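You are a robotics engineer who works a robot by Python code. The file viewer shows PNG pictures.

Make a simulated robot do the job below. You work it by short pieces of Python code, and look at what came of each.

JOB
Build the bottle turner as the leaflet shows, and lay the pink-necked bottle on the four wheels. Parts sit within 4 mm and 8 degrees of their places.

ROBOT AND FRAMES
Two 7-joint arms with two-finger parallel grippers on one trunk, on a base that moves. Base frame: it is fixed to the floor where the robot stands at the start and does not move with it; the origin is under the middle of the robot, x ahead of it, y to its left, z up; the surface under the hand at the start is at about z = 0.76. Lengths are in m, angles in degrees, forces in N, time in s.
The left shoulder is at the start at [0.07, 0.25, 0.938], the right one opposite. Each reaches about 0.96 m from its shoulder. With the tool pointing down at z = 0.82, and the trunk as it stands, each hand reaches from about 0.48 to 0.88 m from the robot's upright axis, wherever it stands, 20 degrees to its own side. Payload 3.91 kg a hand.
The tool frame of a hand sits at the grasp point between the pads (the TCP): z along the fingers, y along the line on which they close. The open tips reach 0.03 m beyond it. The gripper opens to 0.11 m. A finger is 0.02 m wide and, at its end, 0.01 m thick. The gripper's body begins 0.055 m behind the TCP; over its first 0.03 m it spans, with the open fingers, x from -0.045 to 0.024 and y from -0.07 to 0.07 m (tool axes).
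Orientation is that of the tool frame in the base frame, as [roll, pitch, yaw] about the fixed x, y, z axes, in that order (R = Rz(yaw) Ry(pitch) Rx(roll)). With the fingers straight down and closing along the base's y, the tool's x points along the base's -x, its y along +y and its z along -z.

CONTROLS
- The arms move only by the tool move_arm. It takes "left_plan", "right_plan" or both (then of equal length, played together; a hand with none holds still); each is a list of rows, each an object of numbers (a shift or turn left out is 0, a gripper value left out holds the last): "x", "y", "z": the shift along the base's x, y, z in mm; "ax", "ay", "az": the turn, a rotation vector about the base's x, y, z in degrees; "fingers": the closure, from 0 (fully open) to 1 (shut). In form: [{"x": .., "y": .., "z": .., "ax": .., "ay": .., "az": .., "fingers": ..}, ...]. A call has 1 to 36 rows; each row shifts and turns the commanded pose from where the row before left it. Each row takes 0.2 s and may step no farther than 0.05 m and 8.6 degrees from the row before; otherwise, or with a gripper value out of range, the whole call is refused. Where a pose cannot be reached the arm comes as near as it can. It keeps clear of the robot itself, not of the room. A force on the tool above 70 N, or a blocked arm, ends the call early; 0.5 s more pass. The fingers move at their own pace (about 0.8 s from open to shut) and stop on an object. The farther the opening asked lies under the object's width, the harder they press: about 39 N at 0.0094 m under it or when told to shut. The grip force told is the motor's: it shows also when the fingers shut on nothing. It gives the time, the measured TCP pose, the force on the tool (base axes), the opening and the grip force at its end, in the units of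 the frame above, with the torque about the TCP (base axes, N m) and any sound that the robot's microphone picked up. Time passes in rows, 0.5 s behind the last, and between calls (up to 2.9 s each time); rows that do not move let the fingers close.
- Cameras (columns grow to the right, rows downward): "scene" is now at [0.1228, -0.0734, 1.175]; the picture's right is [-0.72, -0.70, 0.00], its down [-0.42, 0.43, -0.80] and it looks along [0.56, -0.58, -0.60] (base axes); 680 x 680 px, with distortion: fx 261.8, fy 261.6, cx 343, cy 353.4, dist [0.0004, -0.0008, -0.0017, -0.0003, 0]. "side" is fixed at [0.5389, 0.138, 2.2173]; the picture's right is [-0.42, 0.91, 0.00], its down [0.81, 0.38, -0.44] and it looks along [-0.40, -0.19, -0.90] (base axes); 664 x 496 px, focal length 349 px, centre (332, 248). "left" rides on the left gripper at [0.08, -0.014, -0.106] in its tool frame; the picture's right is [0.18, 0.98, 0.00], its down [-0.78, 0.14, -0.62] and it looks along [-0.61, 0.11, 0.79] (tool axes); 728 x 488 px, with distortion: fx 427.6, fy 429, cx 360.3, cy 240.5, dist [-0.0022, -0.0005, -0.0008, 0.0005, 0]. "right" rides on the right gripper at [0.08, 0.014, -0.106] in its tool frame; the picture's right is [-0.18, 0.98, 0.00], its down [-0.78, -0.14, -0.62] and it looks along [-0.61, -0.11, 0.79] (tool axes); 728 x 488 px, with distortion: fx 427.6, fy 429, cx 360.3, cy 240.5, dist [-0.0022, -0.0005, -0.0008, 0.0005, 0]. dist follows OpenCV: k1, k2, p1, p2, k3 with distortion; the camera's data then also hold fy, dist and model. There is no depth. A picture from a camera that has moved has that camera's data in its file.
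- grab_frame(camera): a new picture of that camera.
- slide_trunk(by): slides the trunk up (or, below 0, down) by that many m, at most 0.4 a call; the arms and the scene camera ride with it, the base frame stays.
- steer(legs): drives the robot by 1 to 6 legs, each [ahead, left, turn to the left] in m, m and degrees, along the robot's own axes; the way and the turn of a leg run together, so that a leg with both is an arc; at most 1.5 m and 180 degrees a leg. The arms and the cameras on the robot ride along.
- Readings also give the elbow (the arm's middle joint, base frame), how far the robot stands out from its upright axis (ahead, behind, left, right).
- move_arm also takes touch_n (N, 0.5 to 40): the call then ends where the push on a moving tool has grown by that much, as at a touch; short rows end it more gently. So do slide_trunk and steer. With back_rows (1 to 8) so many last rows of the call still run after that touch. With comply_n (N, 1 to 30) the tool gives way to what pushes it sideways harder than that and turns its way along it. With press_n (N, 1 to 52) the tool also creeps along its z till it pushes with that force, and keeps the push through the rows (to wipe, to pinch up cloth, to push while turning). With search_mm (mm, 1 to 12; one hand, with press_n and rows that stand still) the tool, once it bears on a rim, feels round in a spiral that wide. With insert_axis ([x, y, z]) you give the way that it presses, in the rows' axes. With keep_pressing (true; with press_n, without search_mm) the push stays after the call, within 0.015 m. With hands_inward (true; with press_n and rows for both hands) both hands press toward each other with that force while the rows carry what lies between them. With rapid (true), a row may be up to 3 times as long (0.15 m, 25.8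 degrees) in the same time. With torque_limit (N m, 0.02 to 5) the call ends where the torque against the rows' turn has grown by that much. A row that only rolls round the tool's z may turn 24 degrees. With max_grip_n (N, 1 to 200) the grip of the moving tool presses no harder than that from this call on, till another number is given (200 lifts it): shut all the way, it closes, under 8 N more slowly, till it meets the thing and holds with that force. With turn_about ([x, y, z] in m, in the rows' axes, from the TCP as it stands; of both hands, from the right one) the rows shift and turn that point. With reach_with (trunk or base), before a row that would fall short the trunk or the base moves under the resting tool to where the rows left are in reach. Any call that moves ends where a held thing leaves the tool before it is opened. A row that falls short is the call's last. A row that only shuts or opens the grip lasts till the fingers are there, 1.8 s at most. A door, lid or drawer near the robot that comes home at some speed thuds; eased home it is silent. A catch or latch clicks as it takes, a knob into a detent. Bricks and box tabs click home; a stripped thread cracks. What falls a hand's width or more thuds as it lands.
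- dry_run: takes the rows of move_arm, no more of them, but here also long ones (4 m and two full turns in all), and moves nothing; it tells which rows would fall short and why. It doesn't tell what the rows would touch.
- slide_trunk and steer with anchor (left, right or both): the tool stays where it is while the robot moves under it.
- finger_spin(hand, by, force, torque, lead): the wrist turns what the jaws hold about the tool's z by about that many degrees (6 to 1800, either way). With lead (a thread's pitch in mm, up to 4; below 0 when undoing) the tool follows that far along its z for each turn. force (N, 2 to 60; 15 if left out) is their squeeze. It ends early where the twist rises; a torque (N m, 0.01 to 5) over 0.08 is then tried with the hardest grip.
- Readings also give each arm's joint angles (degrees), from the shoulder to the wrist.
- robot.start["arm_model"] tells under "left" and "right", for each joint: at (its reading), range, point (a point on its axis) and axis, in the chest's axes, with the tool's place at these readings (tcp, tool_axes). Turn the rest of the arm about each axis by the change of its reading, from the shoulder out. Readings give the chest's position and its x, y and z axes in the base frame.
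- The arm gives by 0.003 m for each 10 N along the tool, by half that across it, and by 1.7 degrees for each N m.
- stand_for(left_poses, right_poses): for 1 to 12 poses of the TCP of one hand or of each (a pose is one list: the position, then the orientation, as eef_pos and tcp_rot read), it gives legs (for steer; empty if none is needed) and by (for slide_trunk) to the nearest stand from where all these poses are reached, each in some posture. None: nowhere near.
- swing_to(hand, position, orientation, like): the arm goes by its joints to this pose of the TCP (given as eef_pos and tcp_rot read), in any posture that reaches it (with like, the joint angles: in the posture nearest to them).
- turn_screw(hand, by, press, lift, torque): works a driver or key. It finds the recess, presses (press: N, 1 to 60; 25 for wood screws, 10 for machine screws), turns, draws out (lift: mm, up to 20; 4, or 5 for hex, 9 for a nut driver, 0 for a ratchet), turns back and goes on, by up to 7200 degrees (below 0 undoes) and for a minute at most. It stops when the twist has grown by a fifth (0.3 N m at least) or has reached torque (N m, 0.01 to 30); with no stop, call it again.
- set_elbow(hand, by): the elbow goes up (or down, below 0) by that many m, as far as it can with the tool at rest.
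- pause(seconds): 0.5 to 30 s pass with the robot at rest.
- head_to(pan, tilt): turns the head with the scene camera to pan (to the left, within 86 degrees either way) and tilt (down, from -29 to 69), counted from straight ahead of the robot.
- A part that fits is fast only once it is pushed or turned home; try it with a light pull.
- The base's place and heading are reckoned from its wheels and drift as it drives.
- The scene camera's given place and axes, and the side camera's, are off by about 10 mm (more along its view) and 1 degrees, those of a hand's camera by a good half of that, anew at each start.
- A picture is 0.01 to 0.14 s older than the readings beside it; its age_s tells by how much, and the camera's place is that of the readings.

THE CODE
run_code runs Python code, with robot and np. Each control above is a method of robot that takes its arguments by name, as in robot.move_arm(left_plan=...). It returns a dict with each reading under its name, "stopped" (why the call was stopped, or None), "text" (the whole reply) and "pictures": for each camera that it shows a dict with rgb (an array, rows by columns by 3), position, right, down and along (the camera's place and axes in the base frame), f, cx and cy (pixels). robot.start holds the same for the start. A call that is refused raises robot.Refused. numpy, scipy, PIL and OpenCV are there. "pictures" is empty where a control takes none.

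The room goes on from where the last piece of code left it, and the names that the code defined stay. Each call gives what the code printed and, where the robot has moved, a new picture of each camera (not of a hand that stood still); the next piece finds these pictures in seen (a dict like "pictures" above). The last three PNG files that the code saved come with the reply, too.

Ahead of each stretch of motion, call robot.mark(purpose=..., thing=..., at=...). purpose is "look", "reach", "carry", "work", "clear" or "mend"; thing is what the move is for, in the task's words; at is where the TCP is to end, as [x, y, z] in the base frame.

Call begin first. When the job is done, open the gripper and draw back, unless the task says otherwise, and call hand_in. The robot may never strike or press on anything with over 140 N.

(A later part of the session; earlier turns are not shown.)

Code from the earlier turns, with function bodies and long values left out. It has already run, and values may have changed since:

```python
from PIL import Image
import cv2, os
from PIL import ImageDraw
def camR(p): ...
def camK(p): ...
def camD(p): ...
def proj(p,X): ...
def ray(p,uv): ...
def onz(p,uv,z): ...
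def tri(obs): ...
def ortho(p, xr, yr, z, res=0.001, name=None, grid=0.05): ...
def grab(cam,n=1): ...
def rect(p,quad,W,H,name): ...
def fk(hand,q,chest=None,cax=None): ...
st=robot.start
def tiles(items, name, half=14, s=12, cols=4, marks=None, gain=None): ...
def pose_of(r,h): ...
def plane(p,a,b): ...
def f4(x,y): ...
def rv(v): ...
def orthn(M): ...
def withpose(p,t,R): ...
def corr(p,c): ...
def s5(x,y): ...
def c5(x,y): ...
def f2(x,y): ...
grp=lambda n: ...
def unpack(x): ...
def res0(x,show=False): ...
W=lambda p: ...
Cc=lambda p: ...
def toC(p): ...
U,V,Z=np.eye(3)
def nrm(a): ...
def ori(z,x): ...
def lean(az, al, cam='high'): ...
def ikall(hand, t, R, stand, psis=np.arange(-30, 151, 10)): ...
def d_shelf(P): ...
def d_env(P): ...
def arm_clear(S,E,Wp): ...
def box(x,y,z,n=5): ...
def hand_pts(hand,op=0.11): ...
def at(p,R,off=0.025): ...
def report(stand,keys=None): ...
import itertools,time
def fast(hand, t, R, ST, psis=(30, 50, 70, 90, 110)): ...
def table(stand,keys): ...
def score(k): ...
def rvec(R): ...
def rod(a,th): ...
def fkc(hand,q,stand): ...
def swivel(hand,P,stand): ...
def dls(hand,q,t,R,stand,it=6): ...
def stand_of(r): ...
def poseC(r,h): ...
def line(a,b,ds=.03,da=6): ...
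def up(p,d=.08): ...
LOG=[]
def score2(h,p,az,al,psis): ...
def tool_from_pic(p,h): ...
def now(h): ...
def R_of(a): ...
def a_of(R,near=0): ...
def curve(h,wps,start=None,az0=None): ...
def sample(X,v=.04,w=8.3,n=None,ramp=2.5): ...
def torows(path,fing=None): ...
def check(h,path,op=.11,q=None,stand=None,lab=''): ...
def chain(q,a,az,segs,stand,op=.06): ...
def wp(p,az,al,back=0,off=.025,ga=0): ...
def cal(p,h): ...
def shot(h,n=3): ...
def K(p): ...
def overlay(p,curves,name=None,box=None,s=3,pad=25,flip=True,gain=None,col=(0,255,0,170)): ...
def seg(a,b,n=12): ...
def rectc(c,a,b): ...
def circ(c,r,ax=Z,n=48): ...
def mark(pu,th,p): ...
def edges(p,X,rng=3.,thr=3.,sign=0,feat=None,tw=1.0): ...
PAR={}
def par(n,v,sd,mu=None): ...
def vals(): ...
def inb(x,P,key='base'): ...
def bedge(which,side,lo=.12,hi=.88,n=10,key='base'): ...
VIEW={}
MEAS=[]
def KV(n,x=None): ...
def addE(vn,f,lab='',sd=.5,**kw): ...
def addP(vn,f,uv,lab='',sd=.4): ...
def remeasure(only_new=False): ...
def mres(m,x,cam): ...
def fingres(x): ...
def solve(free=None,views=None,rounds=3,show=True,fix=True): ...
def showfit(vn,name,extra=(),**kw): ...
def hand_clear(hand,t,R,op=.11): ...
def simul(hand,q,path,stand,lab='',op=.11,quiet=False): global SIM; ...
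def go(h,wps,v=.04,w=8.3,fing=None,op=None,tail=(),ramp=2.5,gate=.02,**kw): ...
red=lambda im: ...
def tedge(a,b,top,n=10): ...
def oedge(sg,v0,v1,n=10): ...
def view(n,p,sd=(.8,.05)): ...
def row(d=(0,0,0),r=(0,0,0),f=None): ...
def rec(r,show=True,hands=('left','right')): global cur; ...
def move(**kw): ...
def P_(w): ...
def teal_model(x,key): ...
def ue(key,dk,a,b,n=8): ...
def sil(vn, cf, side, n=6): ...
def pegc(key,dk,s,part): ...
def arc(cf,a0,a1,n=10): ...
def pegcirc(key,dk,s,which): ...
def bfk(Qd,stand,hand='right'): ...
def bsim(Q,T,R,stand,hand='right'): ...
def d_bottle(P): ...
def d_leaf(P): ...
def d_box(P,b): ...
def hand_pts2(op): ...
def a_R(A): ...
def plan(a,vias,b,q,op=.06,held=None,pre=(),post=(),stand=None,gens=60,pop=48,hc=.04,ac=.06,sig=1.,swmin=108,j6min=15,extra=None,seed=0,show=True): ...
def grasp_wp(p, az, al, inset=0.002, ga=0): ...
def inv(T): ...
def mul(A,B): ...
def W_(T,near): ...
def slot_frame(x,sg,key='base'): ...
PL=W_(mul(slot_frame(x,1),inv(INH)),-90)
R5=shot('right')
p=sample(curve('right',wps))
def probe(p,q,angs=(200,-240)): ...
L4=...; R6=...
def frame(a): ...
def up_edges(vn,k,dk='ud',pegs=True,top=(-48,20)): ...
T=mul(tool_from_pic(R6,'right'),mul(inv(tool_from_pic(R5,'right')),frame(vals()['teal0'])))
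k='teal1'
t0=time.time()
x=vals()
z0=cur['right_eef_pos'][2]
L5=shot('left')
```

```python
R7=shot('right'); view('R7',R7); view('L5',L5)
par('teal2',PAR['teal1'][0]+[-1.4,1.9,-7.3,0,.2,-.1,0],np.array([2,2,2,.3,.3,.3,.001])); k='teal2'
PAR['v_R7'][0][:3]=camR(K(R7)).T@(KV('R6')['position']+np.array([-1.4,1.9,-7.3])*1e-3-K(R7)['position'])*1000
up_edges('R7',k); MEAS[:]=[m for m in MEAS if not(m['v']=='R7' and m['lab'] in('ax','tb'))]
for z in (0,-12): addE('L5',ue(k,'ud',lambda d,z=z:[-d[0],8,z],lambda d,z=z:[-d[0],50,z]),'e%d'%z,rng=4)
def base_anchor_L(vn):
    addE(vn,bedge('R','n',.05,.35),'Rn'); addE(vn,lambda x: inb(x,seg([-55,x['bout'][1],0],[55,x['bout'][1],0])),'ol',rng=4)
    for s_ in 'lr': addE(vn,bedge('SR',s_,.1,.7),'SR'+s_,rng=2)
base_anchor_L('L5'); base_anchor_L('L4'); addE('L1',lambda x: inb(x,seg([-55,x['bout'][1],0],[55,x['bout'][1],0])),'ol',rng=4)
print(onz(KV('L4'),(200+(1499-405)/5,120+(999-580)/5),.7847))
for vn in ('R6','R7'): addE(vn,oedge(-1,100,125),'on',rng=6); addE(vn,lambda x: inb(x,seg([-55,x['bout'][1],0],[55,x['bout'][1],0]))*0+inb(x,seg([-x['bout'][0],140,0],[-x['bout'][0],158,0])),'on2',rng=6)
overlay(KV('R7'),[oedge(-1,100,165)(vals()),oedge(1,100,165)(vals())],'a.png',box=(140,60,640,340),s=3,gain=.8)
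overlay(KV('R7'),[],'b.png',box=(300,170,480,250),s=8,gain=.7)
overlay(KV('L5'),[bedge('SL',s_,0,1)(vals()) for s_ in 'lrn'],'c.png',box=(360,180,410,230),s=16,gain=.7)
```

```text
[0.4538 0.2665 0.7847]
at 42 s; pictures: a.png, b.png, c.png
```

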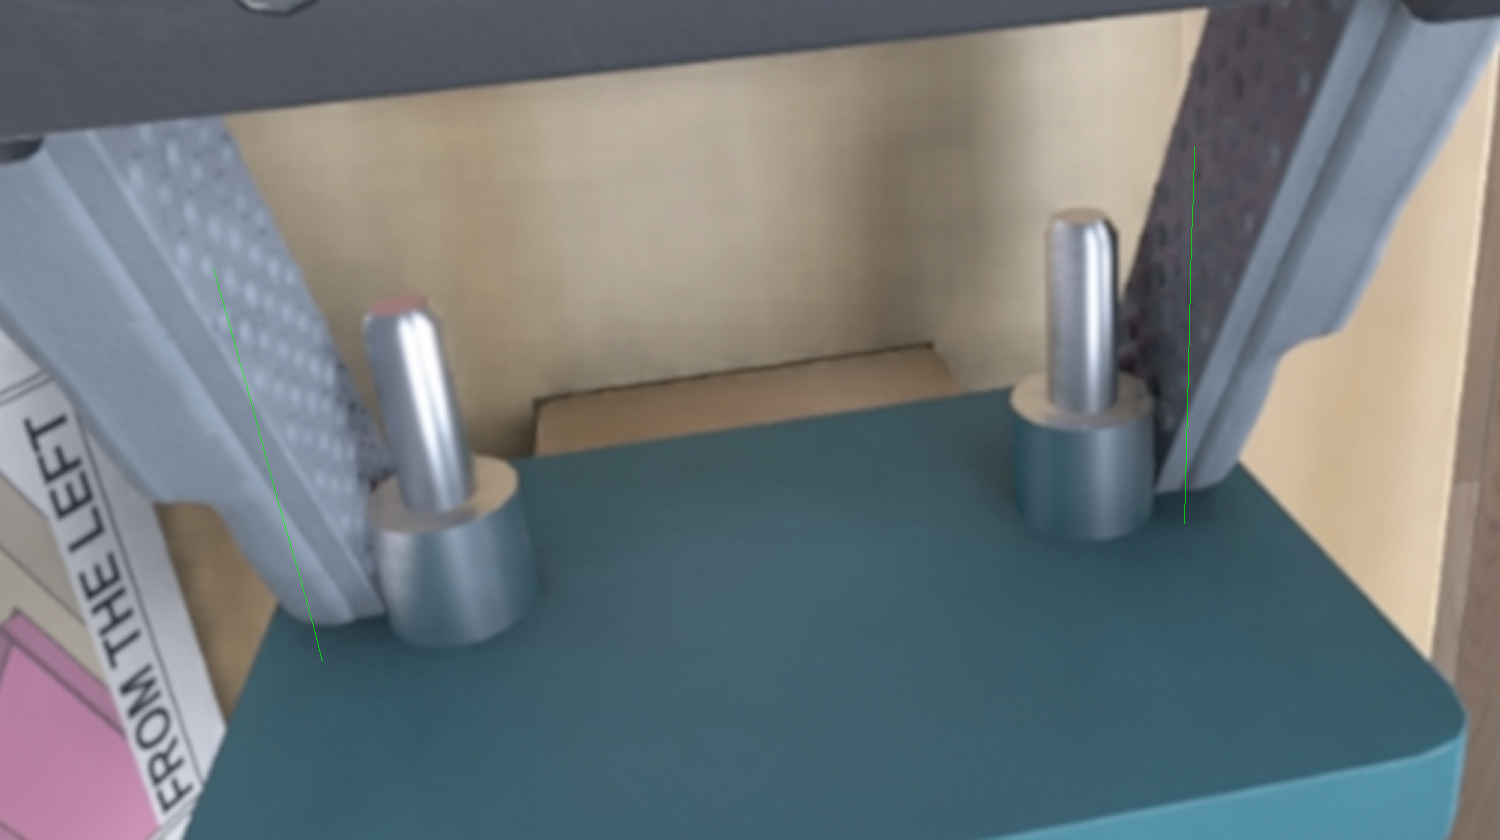

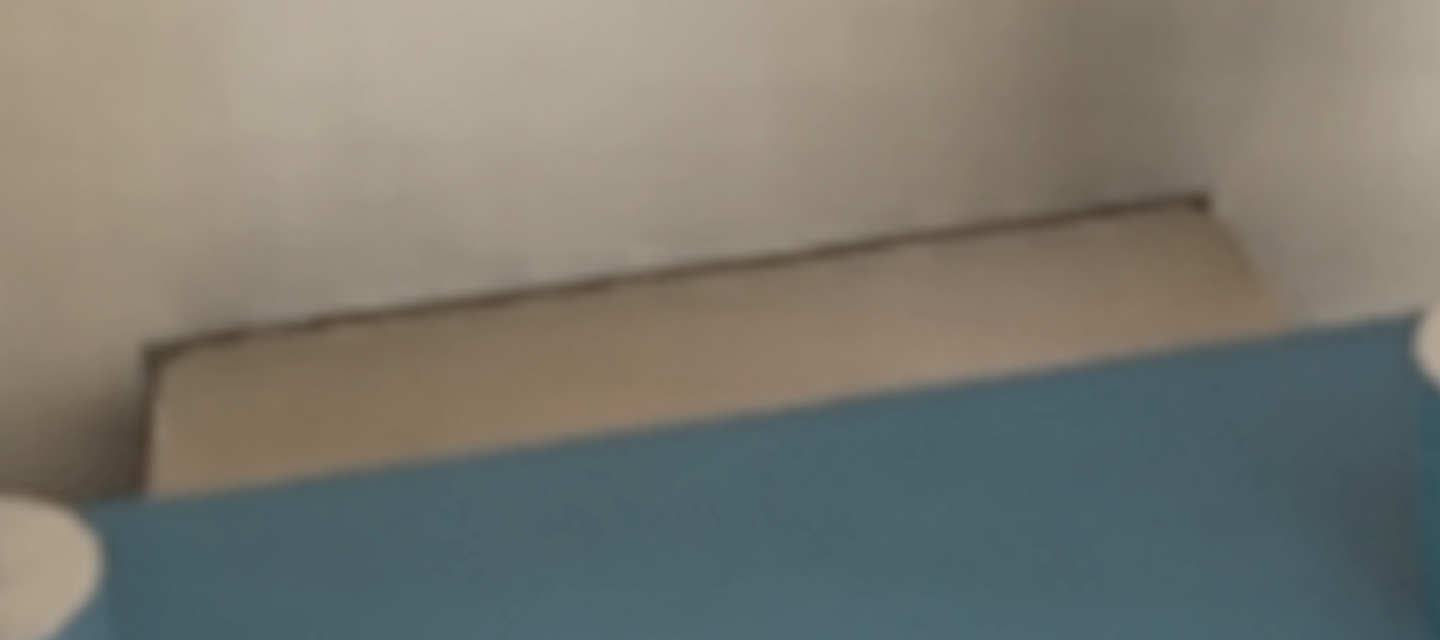

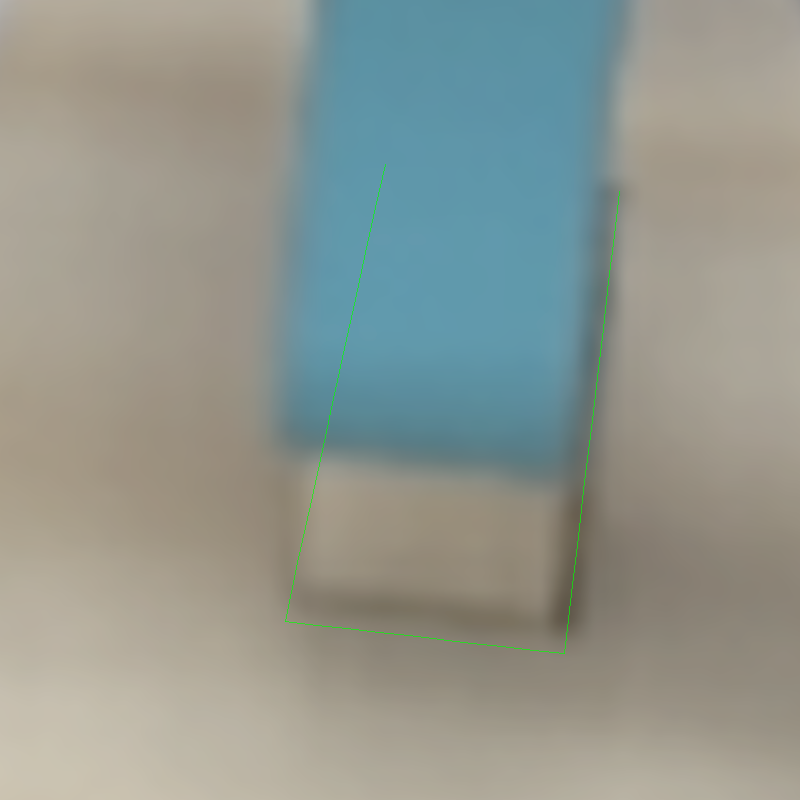

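```python
MEAS[:]=[m for m in MEAS if m.get('done')]
r=move(right_plan=[row([.2,-.65,.4]),row()]+[row([0,0,-1.2])]*3+[row([0,0,-2.5])]*7,touch_n=9)
print(now('right')[0],cur['right_eef_pos'][2]-z0)
L6=shot('left'); R8=shot('right'); overlay(K(L6),[],'a.png',box=(330,170,430,290),s=7); overlay(K(R8),[],'b.png',box=(300,170,480,250),s=8,gain=.7)
```

```text
t 45.7 stop stopped in row 12 (right hand): the force on the tool changed by as much as was asked; the commanded pose now lies on the row's line, as far along as the tool got
  right [0.4677 0.2014 0.8262] q [  56   18 -127   71  -96  -22  -16] sw 118 F [0.5 0.7 0.2] T [ 0.    0.02 -0.05] op 0.087 38.7
  {'stopped in row 12 (right hand)': "the force on the tool changed by as much as was asked; the commanded pose now lies on the row's line, as far along as the tool got"}
[0.4681 0.2007 0.8255] -0.02299999999999991
at 46 s; pictures: scene, right, side, a.png, b.png
```

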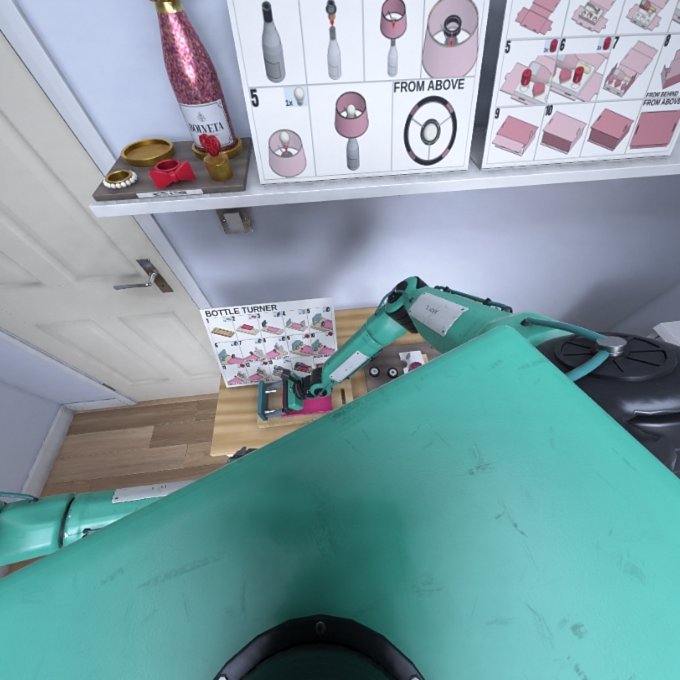

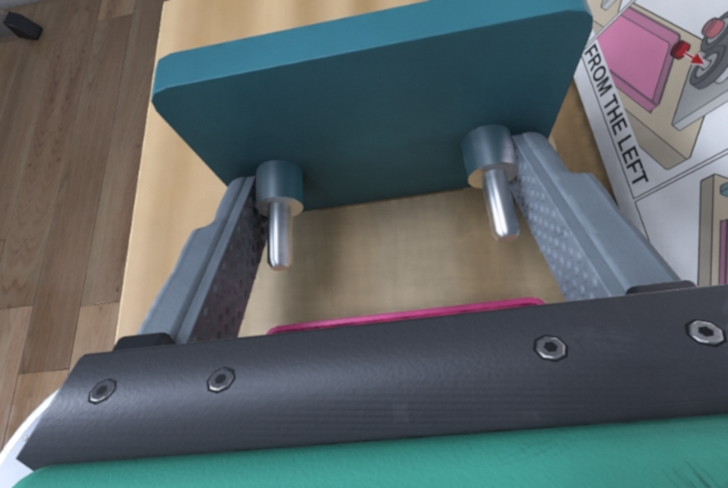

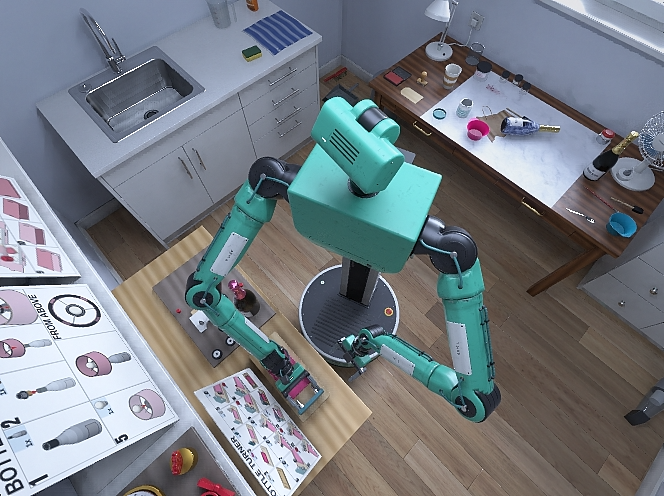

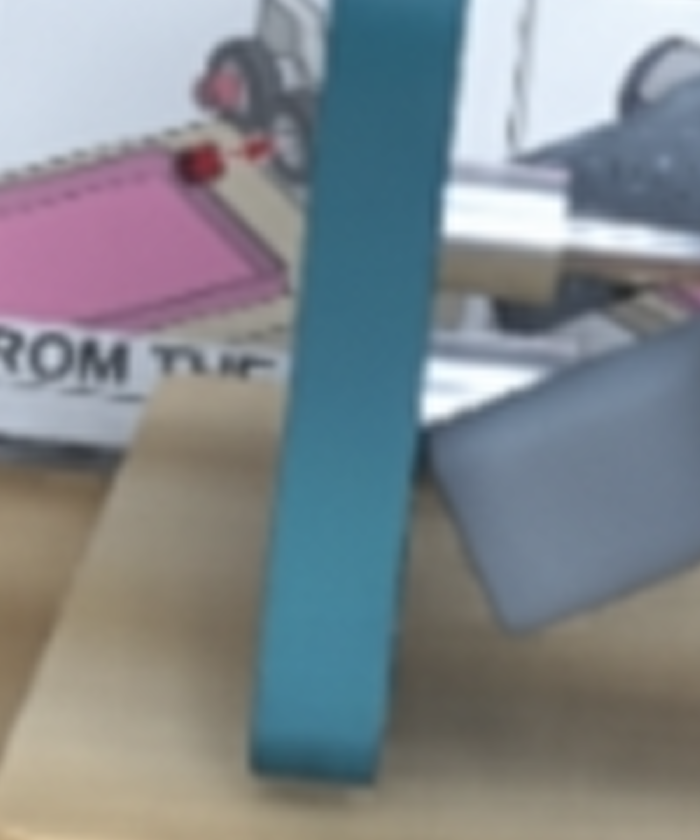

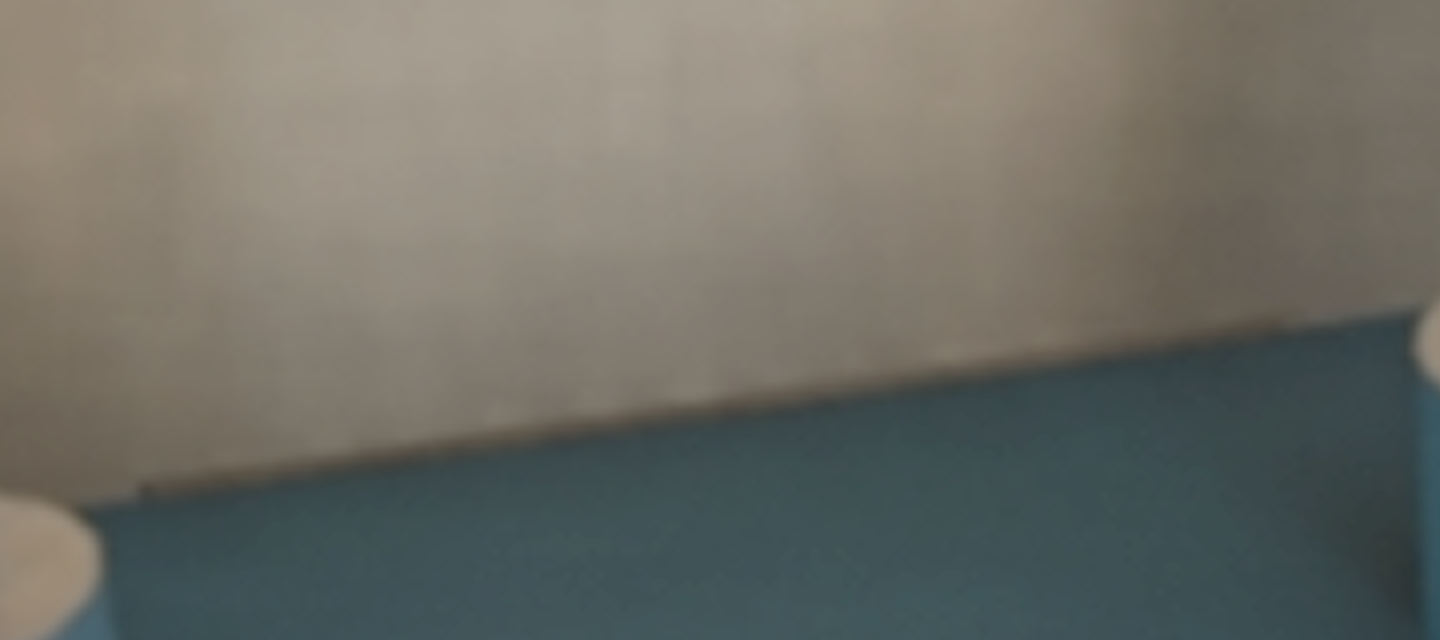

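```python
def give(h,F,pt):
    # commanded shift (mm) and turn (deg) with which the tool pushes with F at pt
    t,R=poseC(cur,h); z=R[:,2]; F=np.array(F,float); return 0.15*F+0.15*z*(z@F),1.7*np.cross(np.array(pt)-t,F)
x=vals(); pt=inb(x,[0,x['bdim'][0],0]); d,a=give('right',[0,0,-16],pt); print(d,a)
mark('work','teal upright',PL)
r=move(right_plan=[row((d+[0,0,-1.2])/4,a/4)]*4+[{},{},{}]); CUM=[d+[0,0,-1.2],a]
print(r['text'][-300:])
R8=shot('right'); overlay(K(R8),[],'b.png',box=(300,170,480,250),s=8,gain=.7)
```

```text
[-0.0019  1.0285 -2.9819] [-1.0181  0.0275  0.    ]
t 47.1 stop None
  right [0.4675 0.2017 0.8266] q [  56   18 -126   71  -95  -21  -17] sw 117 F [ 1.1 -2.5 10.5] T [0.34 0.17 0.  ] op 0.087 39.1
tool's z of: [190.0, -200.0]
trunk travel left (down, up): [-0.874, 0.066]
robot x, y, heading: [-0.0016, 0.0031, -0.1]
stands out: [0.571, 0.29, 0.545, 0.443]
chest position: [0.0033, 0.0001, 1.439]
chest axes: [[1.0, 0.0, -0.0026], [0.0, 1.0, 0.0], [0.0026, 0.0, 1.0]]
head pan, tilt: [-28.0, 58.0]
at 47 s; pictures: scene, side, b.png
```

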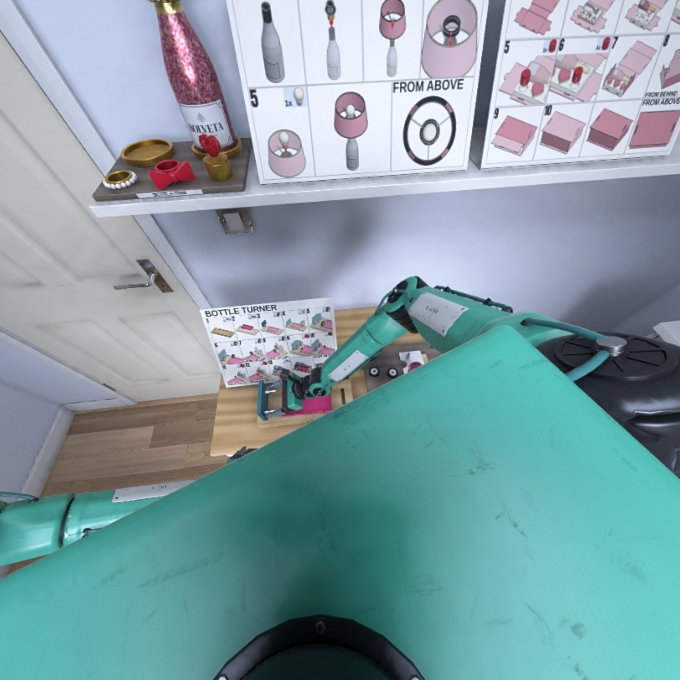

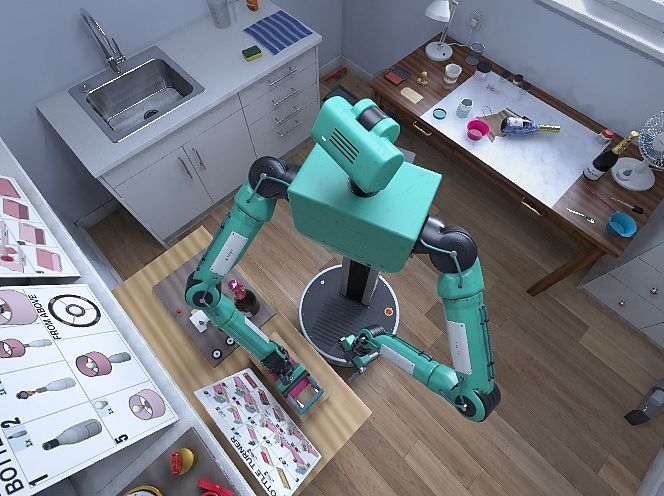

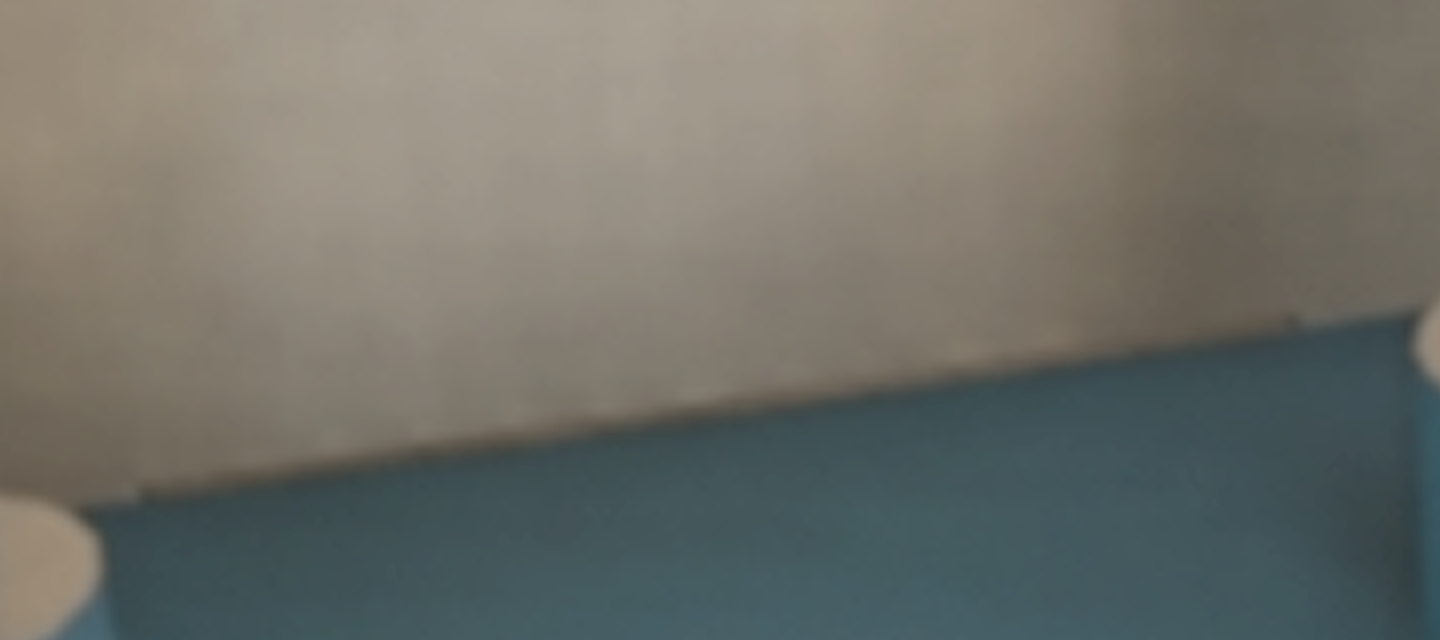

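```python
L7=shot('left')
d=np.array([.3,0.6,-7.0]); a=np.array([-1.1,.15,0])
r=move(right_plan=[row(d/5,a/5)]*5+[{},{},{}]); CUM=[CUM[0]+d,CUM[1]+a]
print([k for k in r if k not in st])
R9=shot('right'); L8=shot('left'); overlay(K(R9),[],'b.png',box=(300,170,480,250),s=8,gain=.7)
def sbs(ims,name):
    o=Image.new('RGB',(sum(i.width for i in ims),max(i.height for i in ims))); x_=0
    for i in ims: o.paste(i,(x_,0)); x_+=i.width
    o.save(name)
sbs([overlay(K(l),[],box=(345,170,415,290),s=7) for l in (L6,L7,L8)],'a.png')
```

```text
t 48.8 stop None
  right [0.4676 0.2018 0.8258] q [  56   17 -126   70  -96  -21  -16] sw 117 F [-0.9 -8.3 28. ] T [ 0.66 -0.02 -0.14] op 0.087 38.9
['left_mean force', 'right_mean force', "right joints allow a turn about the tool's z of"]
at 49 s; pictures: scene, side, b.png, a.png
```

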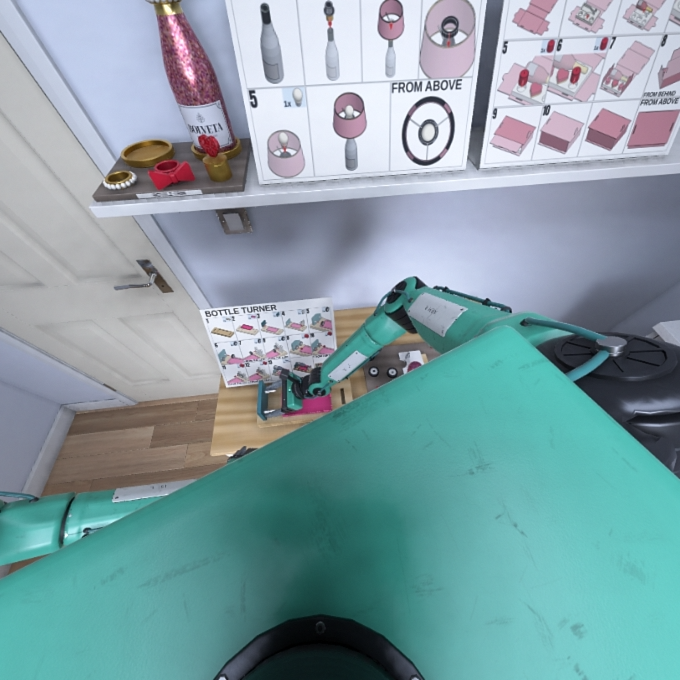

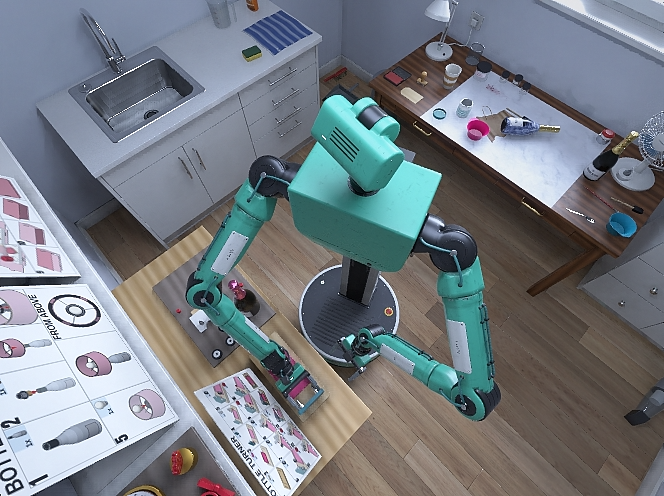

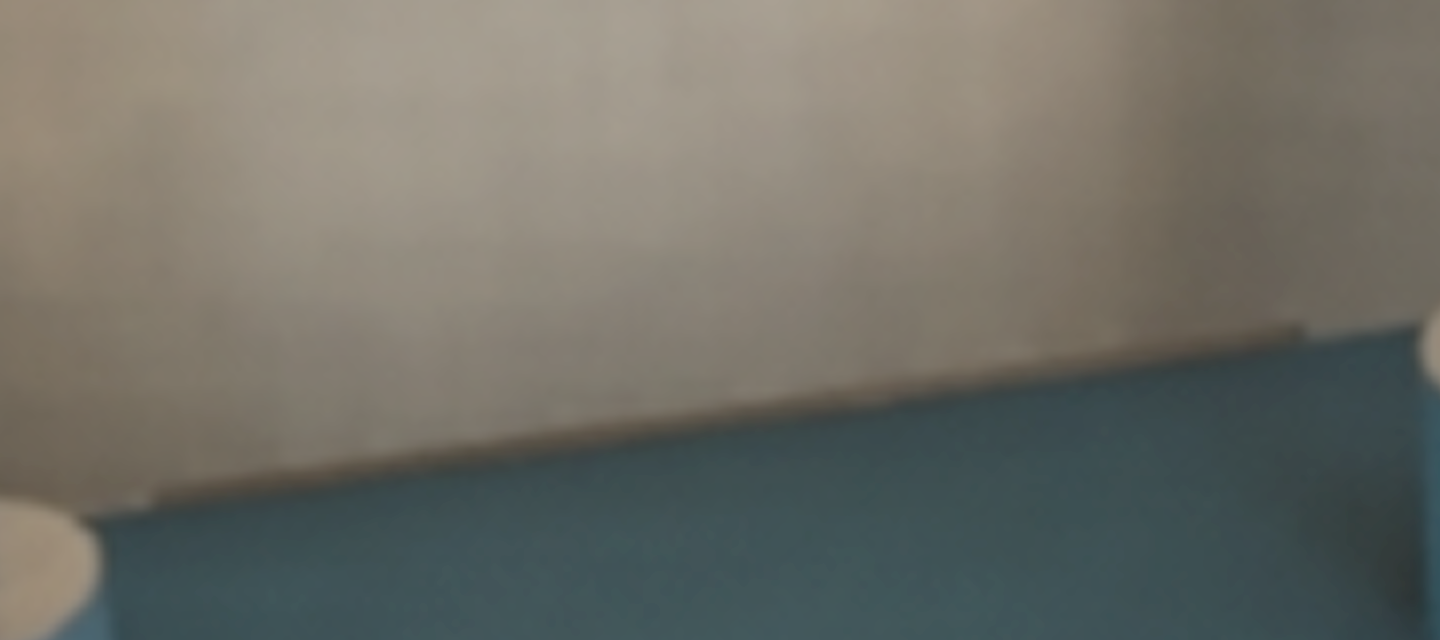

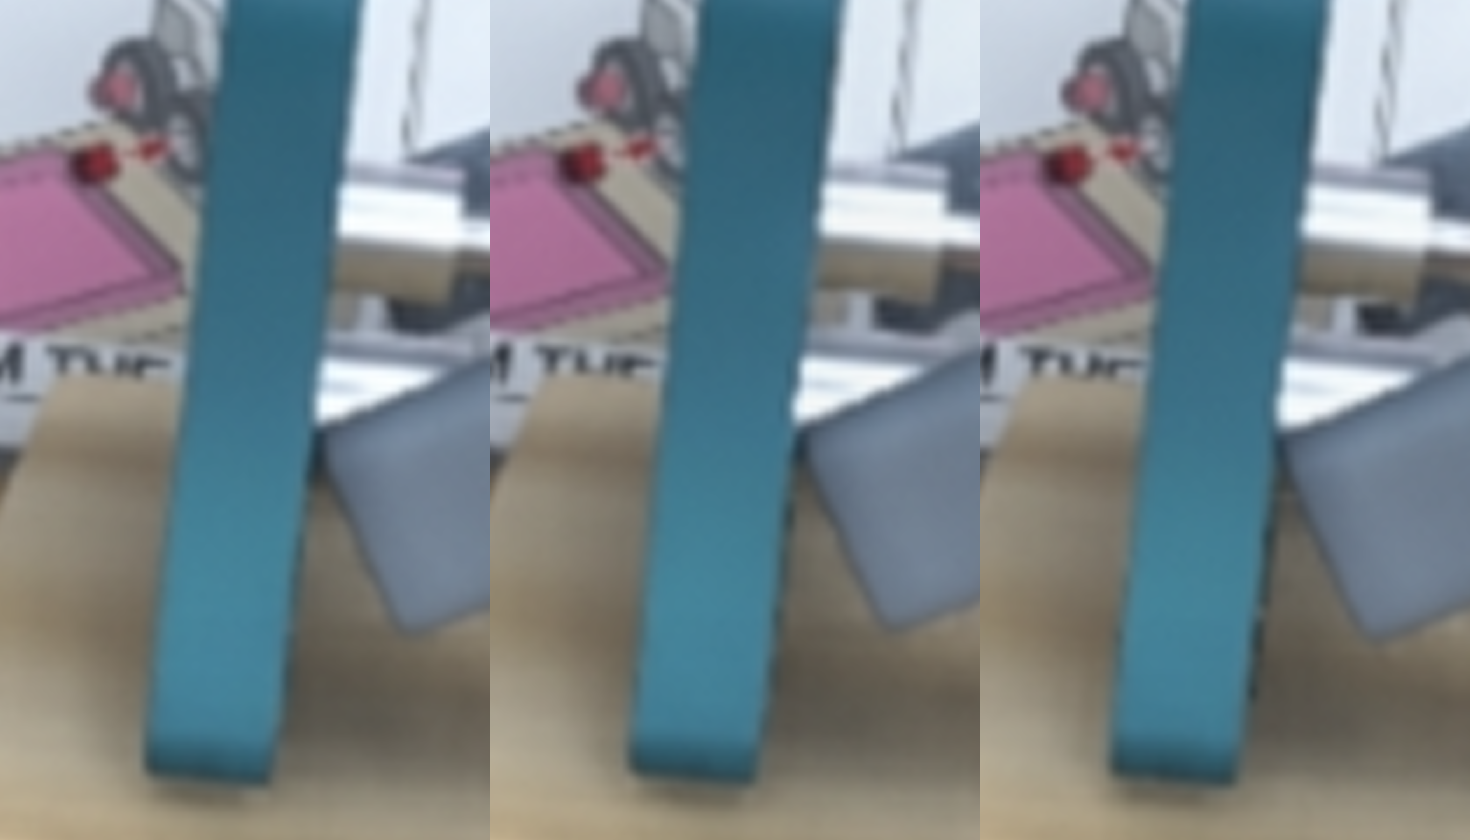

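```python
d=-CUM[0]+[0,0,1.5]; a=-CUM[1]
r=move(right_plan=[row(d/4,a/4)]*4+[{},{},{}])
R10=shot('right'); L9=shot('left'); overlay(K(R10),[],'b.png',box=(300,170,480,250),s=8,gain=.7)
sbs([overlay(K(l),[],box=(345,120,445,290),s=6) for l in (L6,L9)],'a.png')
```

```text
t 50.3 stop None
  right [0.4679 0.2012 0.828 ] q [  56   18 -125   72  -95  -21  -18] sw 116 F [ 1.4 -0.3 -1.8] T [-0.02 -0.07 -0.07] op 0.0869 39.0
at 50 s; pictures: scene, side, b.png, a.png
```

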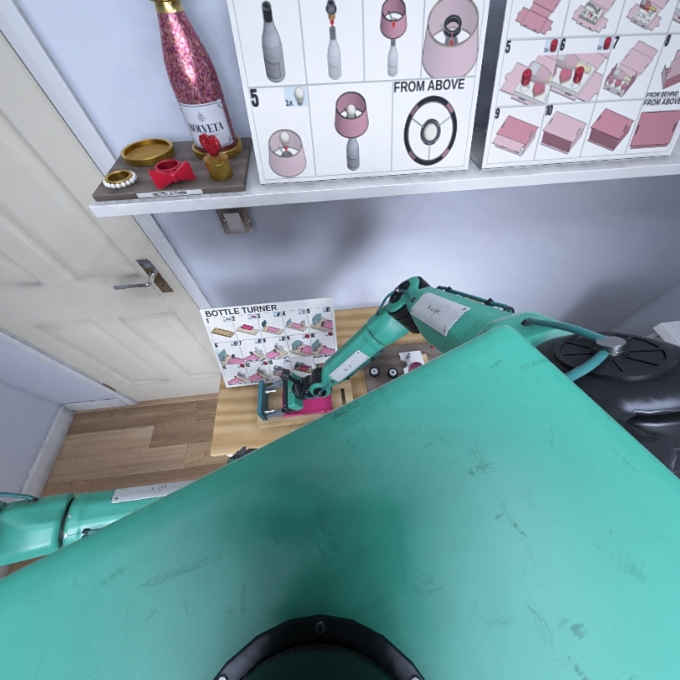

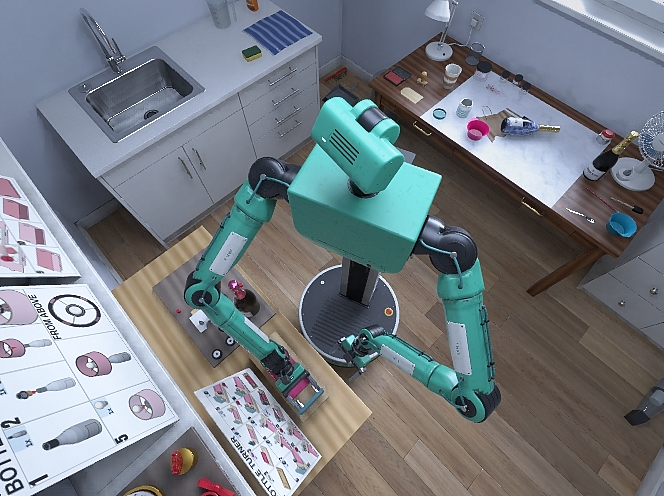

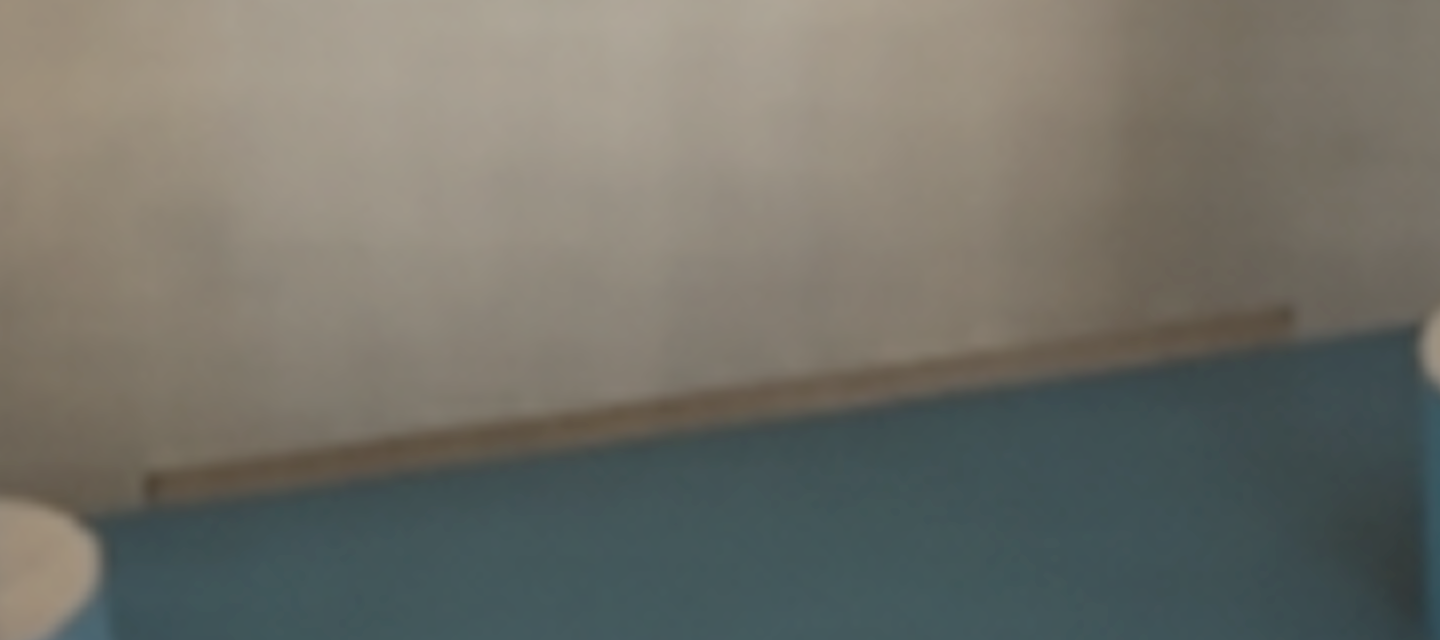

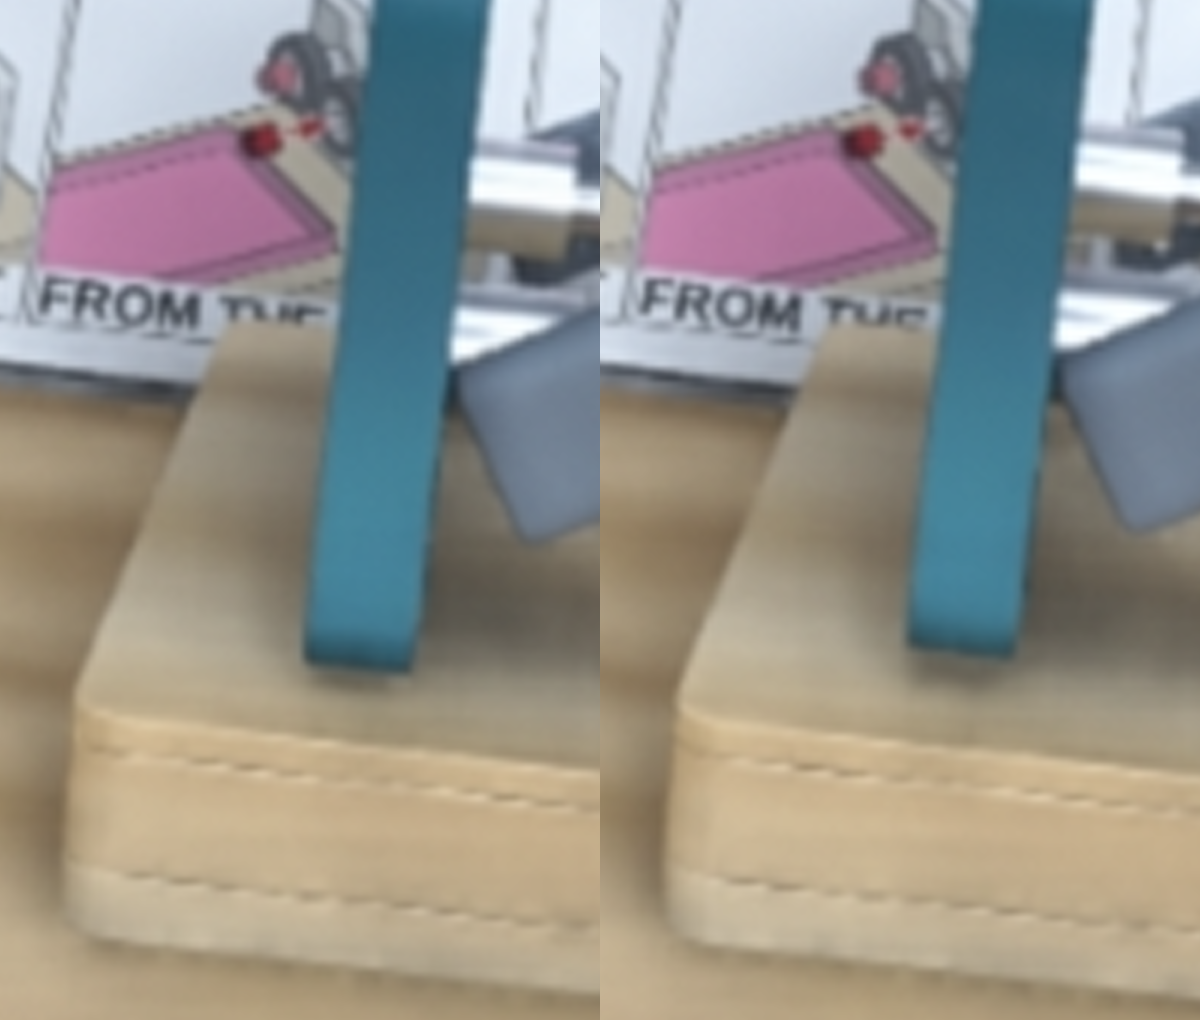

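```python
PAR['bout'][0][1]=161.5; PAR['bout'][1][1]=161.5
par('rc',[8],3)
def corner_sil(vn,k):
    def cf(x):
        r=x['rc'][0]; c=[-x['ud'][0]+r,r]; return inb(x,c+[-3],k),inb(x,c+[-9],k),r*1e-3
    for s in (1,-1):
        f=sil(vn,cf,s,5)
        if f(vals())[0,2]<cf(vals())[0][2]: return f
ks=[]
for vn,pic,z in [('L4',L4,None),('L5',L5,802.5),('L6',L6,785.5),('L7',L7,785.5),('L8',L8,785.5),('L9',L9,787)]:
    if vn not in VIEW: view(vn,pic)
    k='teal1' if z is None else 'teal_'+vn
    if z:
        par(k,[468.7,232.8,z,0,0,-.17,1],np.array([.15,1,3,.5,.1,.3,.001])); ks+=[k,'v_'+vn]
        PAR['v_'+vn][0][:3]=camR(K(pic)).T@(KV('L4')['position']-K(pic)['position'])*1000
        for zz in (0,-12): addE(vn,ue(k,'ud',lambda d,z=zz:[-d[0],8,z],lambda d,z=zz:[-d[0],50,z]),'e%d'%zz,rng=3)
    base_anchor_L(vn); addE(vn,corner_sil(vn,k),'bot',rng=3,feat=red); addE(vn,oedge(1,140,155,5),'of',rng=2)
    if vn!='L4': addE(vn,sil(vn,pegc(k,'ud',1,'s'),1),'s1',rng=2,sd=50); addE(vn,sil(vn,pegc(k,'ud',1,'s'),-1),'s-1',rng=2,sd=50)
solve(free=ks+['rc','bout'],views=['L4','L5','L6','L7','L8','L9'],rounds=3,fix=False)
showfit('L8','a.png',box=(250,120,460,310),s=6)
```

```text
teal_L5 [468.69 233.03 801.29  -0.29  -0.    -0.18   1.  ] +- [0.15 0.36 0.28 0.3  0.1  0.29 0.  ]
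v_L5 [ 0.11 -0.57 -0.28  0.01  0.   -0.01] +- 
teal_L6 [468.71 232.71 785.55   0.27   0.    -0.17   1.  ] +- [0.15 0.36 0.3  0.28 0.1  0.29 0.  ]
v_L6 [ 0.07 -0.58 -0.33  0.01 -0.   -0.01] +- 
teal_L7 [468.71 232.88 785.58  -0.23   0.    -0.18   1.  ] +- [0.15 0.36 0.3  0.29 0.1  0.29 0.  ]
v_L7 [ 0.04 -0.57 -0.44  0.01  0.   -0.01] +- 
teal_L8 [468.71 232.94 785.54   0.19   0.    -0.19   1.  ] +- [0.15 0.36 0.3  0.29 0.1  0.29 0.  ]
v_L8 [ 1.15 -0.28 -1.07  0.    0.01 -0.02] +- 
teal_L9 [468.71 232.78 787.82   0.27   0.    -0.18   1.  ] +- [0.15 0.36 0.3  0.29 0.1  0.29 0.  ]
v_L9 [-0.   -0.18 -1.04  0.   -0.02 -0.03] +- 
rc [6.46] +- [0.48]
bout [ 77.5  162.37 165.  ] +- [0.52 0.11 3.  ]
L4:Rn[10] -0.1/0.1; L4:ol[12] 0.1/1.1; L4:SRl[10] 0.1/0.0; L4:SRr[10] 0.6/0.0; L4:bot[5] 0.0/0.1; L4:of[4] -0.1/0.8; L5:e0[8] -0.3/0.5; L5:e-12[8] 0.2/0.1; L5:Rn[10] 0.1/0.1; L5:ol[12] 0.0/0.2; L5:SRl[10] -0.2/0.1; L5:SRr[10] 0.2/0.0; L5:bot[5] -0.0/0.0; L5:of[2] -0.1/0.3; L5:s1[6] 2.2/0.9; L5:s-1[5] 0.8/0.9; L6:e0[8] 0.2/0.3; L6:e-12[8] -0.2/0.1; L6:Rn[10] -0.0/0.1; L6:ol[12] 0.0/0.5; L6:SRl[10] -0.2/0.1; L6:SRr[10] 0.2/0.0; L6:bot[5] -0.0/0.1; L6:of[2] -0.1/0.3; L6:s1[6] 0.8/0.2; L6:s-1[4] 0.5/0.4; L7:e0[8] 0.2/0.2; L7:e-12[8] -0.2/0.2; L7:Rn[10] 0.0/0.1; L7:ol[12] -0.0/1.1; L7:SRl[10] -0.2/0.1; L7:SRr[10] 0.2/0.0; L7:bot[5] -0.0/0.1; L7:of[2] -0.1/0.3; L7:s1[6] 0.7/0.3; L7:s-1[4] 0.5/0.5; L8:e0[8] 0.1/0.3; L8:e-12[8] -0.1/0.3; L8:Rn[10] 0.1/0.1; L8:ol[12] -0.1/1.1; L8:SRl[10] -0.2/0.1; L8:SRr[10] 0.2/0.0; L8:bot[5] -0.0/0.1; L8:of[3] -0.0/0.5; L8:s1[6] 0.4/0.3; L8:s-1[3] 0.2/0.1; L9:e0[8] 0.1/0.3; L9:e-12[8] -0.1/0.2; L9:Rn[10] 0.0/0.1; L9:ol[12] -0.0/1.4; L9:SRl[10] -0.2/0.1; L9:SRr[10] 0.2/0.1; L9:bot[5] 0.0/0.1; L9:of[3] -0.2/1.1; L9:s1[6] 1.1/0.3; L9:s-1[3] -0.0/0.5
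at 50 s; pictures: a.png
```

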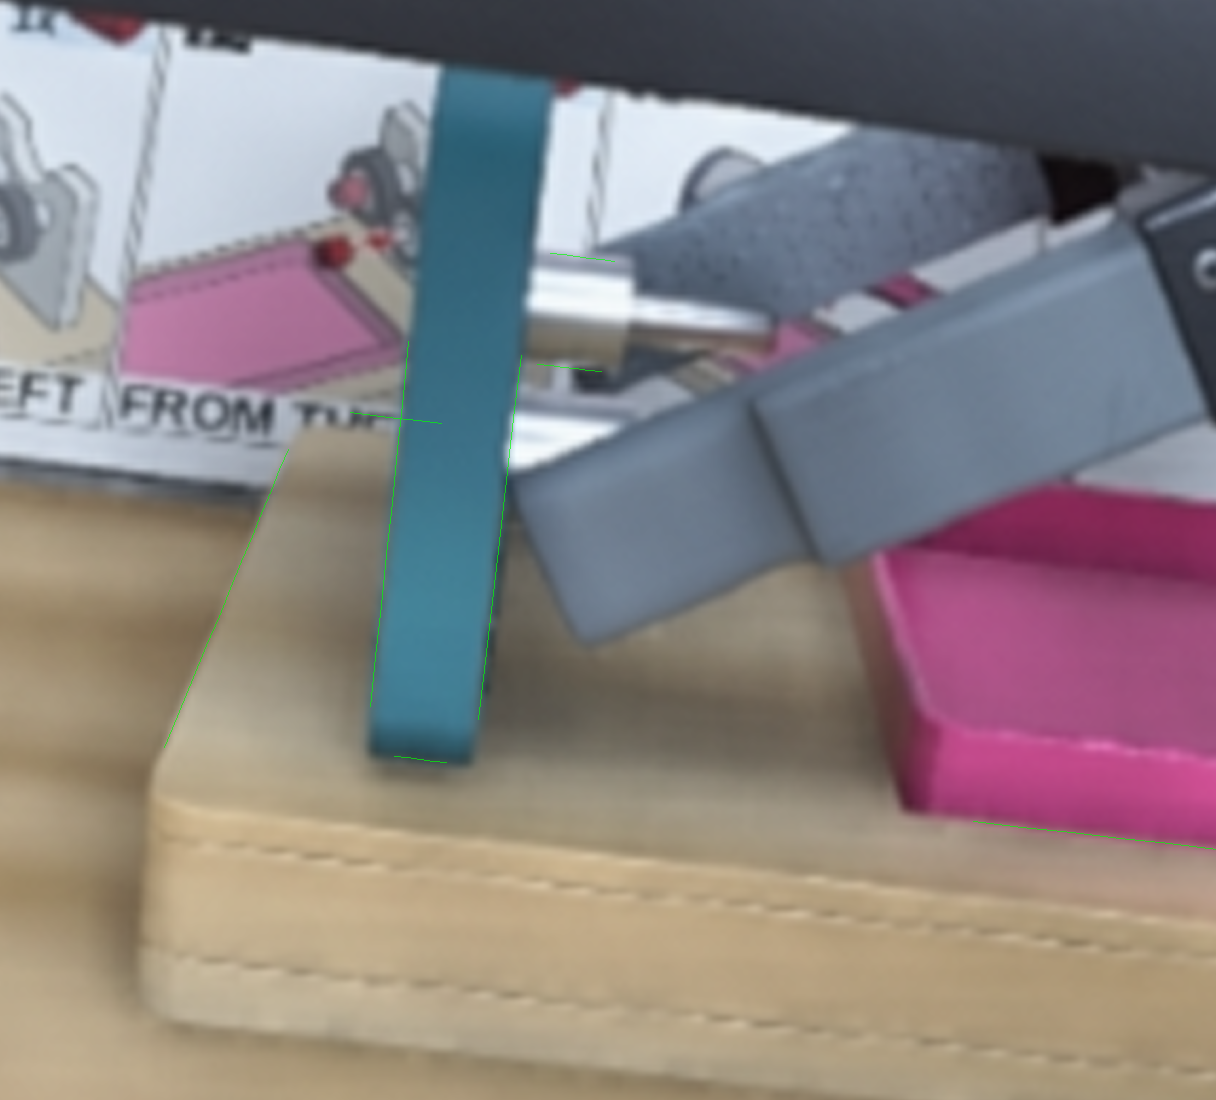

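```python
MEAS[:]=[m for m in MEAS if m.get('done')]; PAR['bout'][0][0]=69.96
def planeimg(p,o,e1,e2,r1,r2,res=.1,grid=2,gain=True):
    a=np.arange(r1[0],r1[1],res); b=np.arange(r2[1],r2[0],-res); X=o+(a[None,:,None]*e1+b[:,None,None]*e2)*1e-3; uv=proj(p,X).astype(np.float32)
    A=cv2.remap(p['rgb'],uv[...,0],uv[...,1],cv2.INTER_CUBIC).astype(float)
    if gain: lo,hi=np.percentile(A,[.5,99.5]); A=np.clip((A-lo)/(hi-lo),0,1)**.7*255
    im=Image.fromarray(A.astype(np.uint8)); d=ImageDraw.Draw(im,'RGBA')
    for t in np.arange(np.ceil(r2[0]/grid)*grid,r2[1],grid): y=(r2[1]-t)/res; d.line([(0,y),(im.width,y)],fill=(0,255,255,45)); d.text((1,y),'%g'%t,fill=(255,0,0,255))
    for t in np.arange(np.ceil(r1[0]/grid)*grid,r1[1],grid): y=(t-r1[0])/res; d.line([(y,0),(y,im.height)],fill=(0,255,255,45)); d.text((y,1),'%g'%t,fill=(255,0,0,255))
    return im
x=vals()
sbs([planeimg(KV('L1'),inb(x,[-70,130,0]),-V,Z,(-15,15),(-30,4),.06),planeimg(KV('L1'),inb(x,[30.2,133.5,0]),-V,Z,(-10,10),(-30,4),.06),planeimg(KV('L0'),inb(x,[30.2,133.5,0]),-V,Z,(-10,10),(-30,4),.06),planeimg(KV('L0'),inb(x,[0,139.7,0]),U,Z,(-10,10),(-30,4),.06)],'a.png')
t,R=frame(x['teal1']); planeimg(KV('R6'),t,R[:,0],R[:,1],(-40,40),(-24,6),.06).save('b.png')
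t,R=frame(x['teal0']); planeimg(KV('R4'),t,R[:,0],R[:,1],(-40,40),(-24,6),.06).save('c.png')
```

```text
at 50 s; pictures: a.png, b.png, c.png
```

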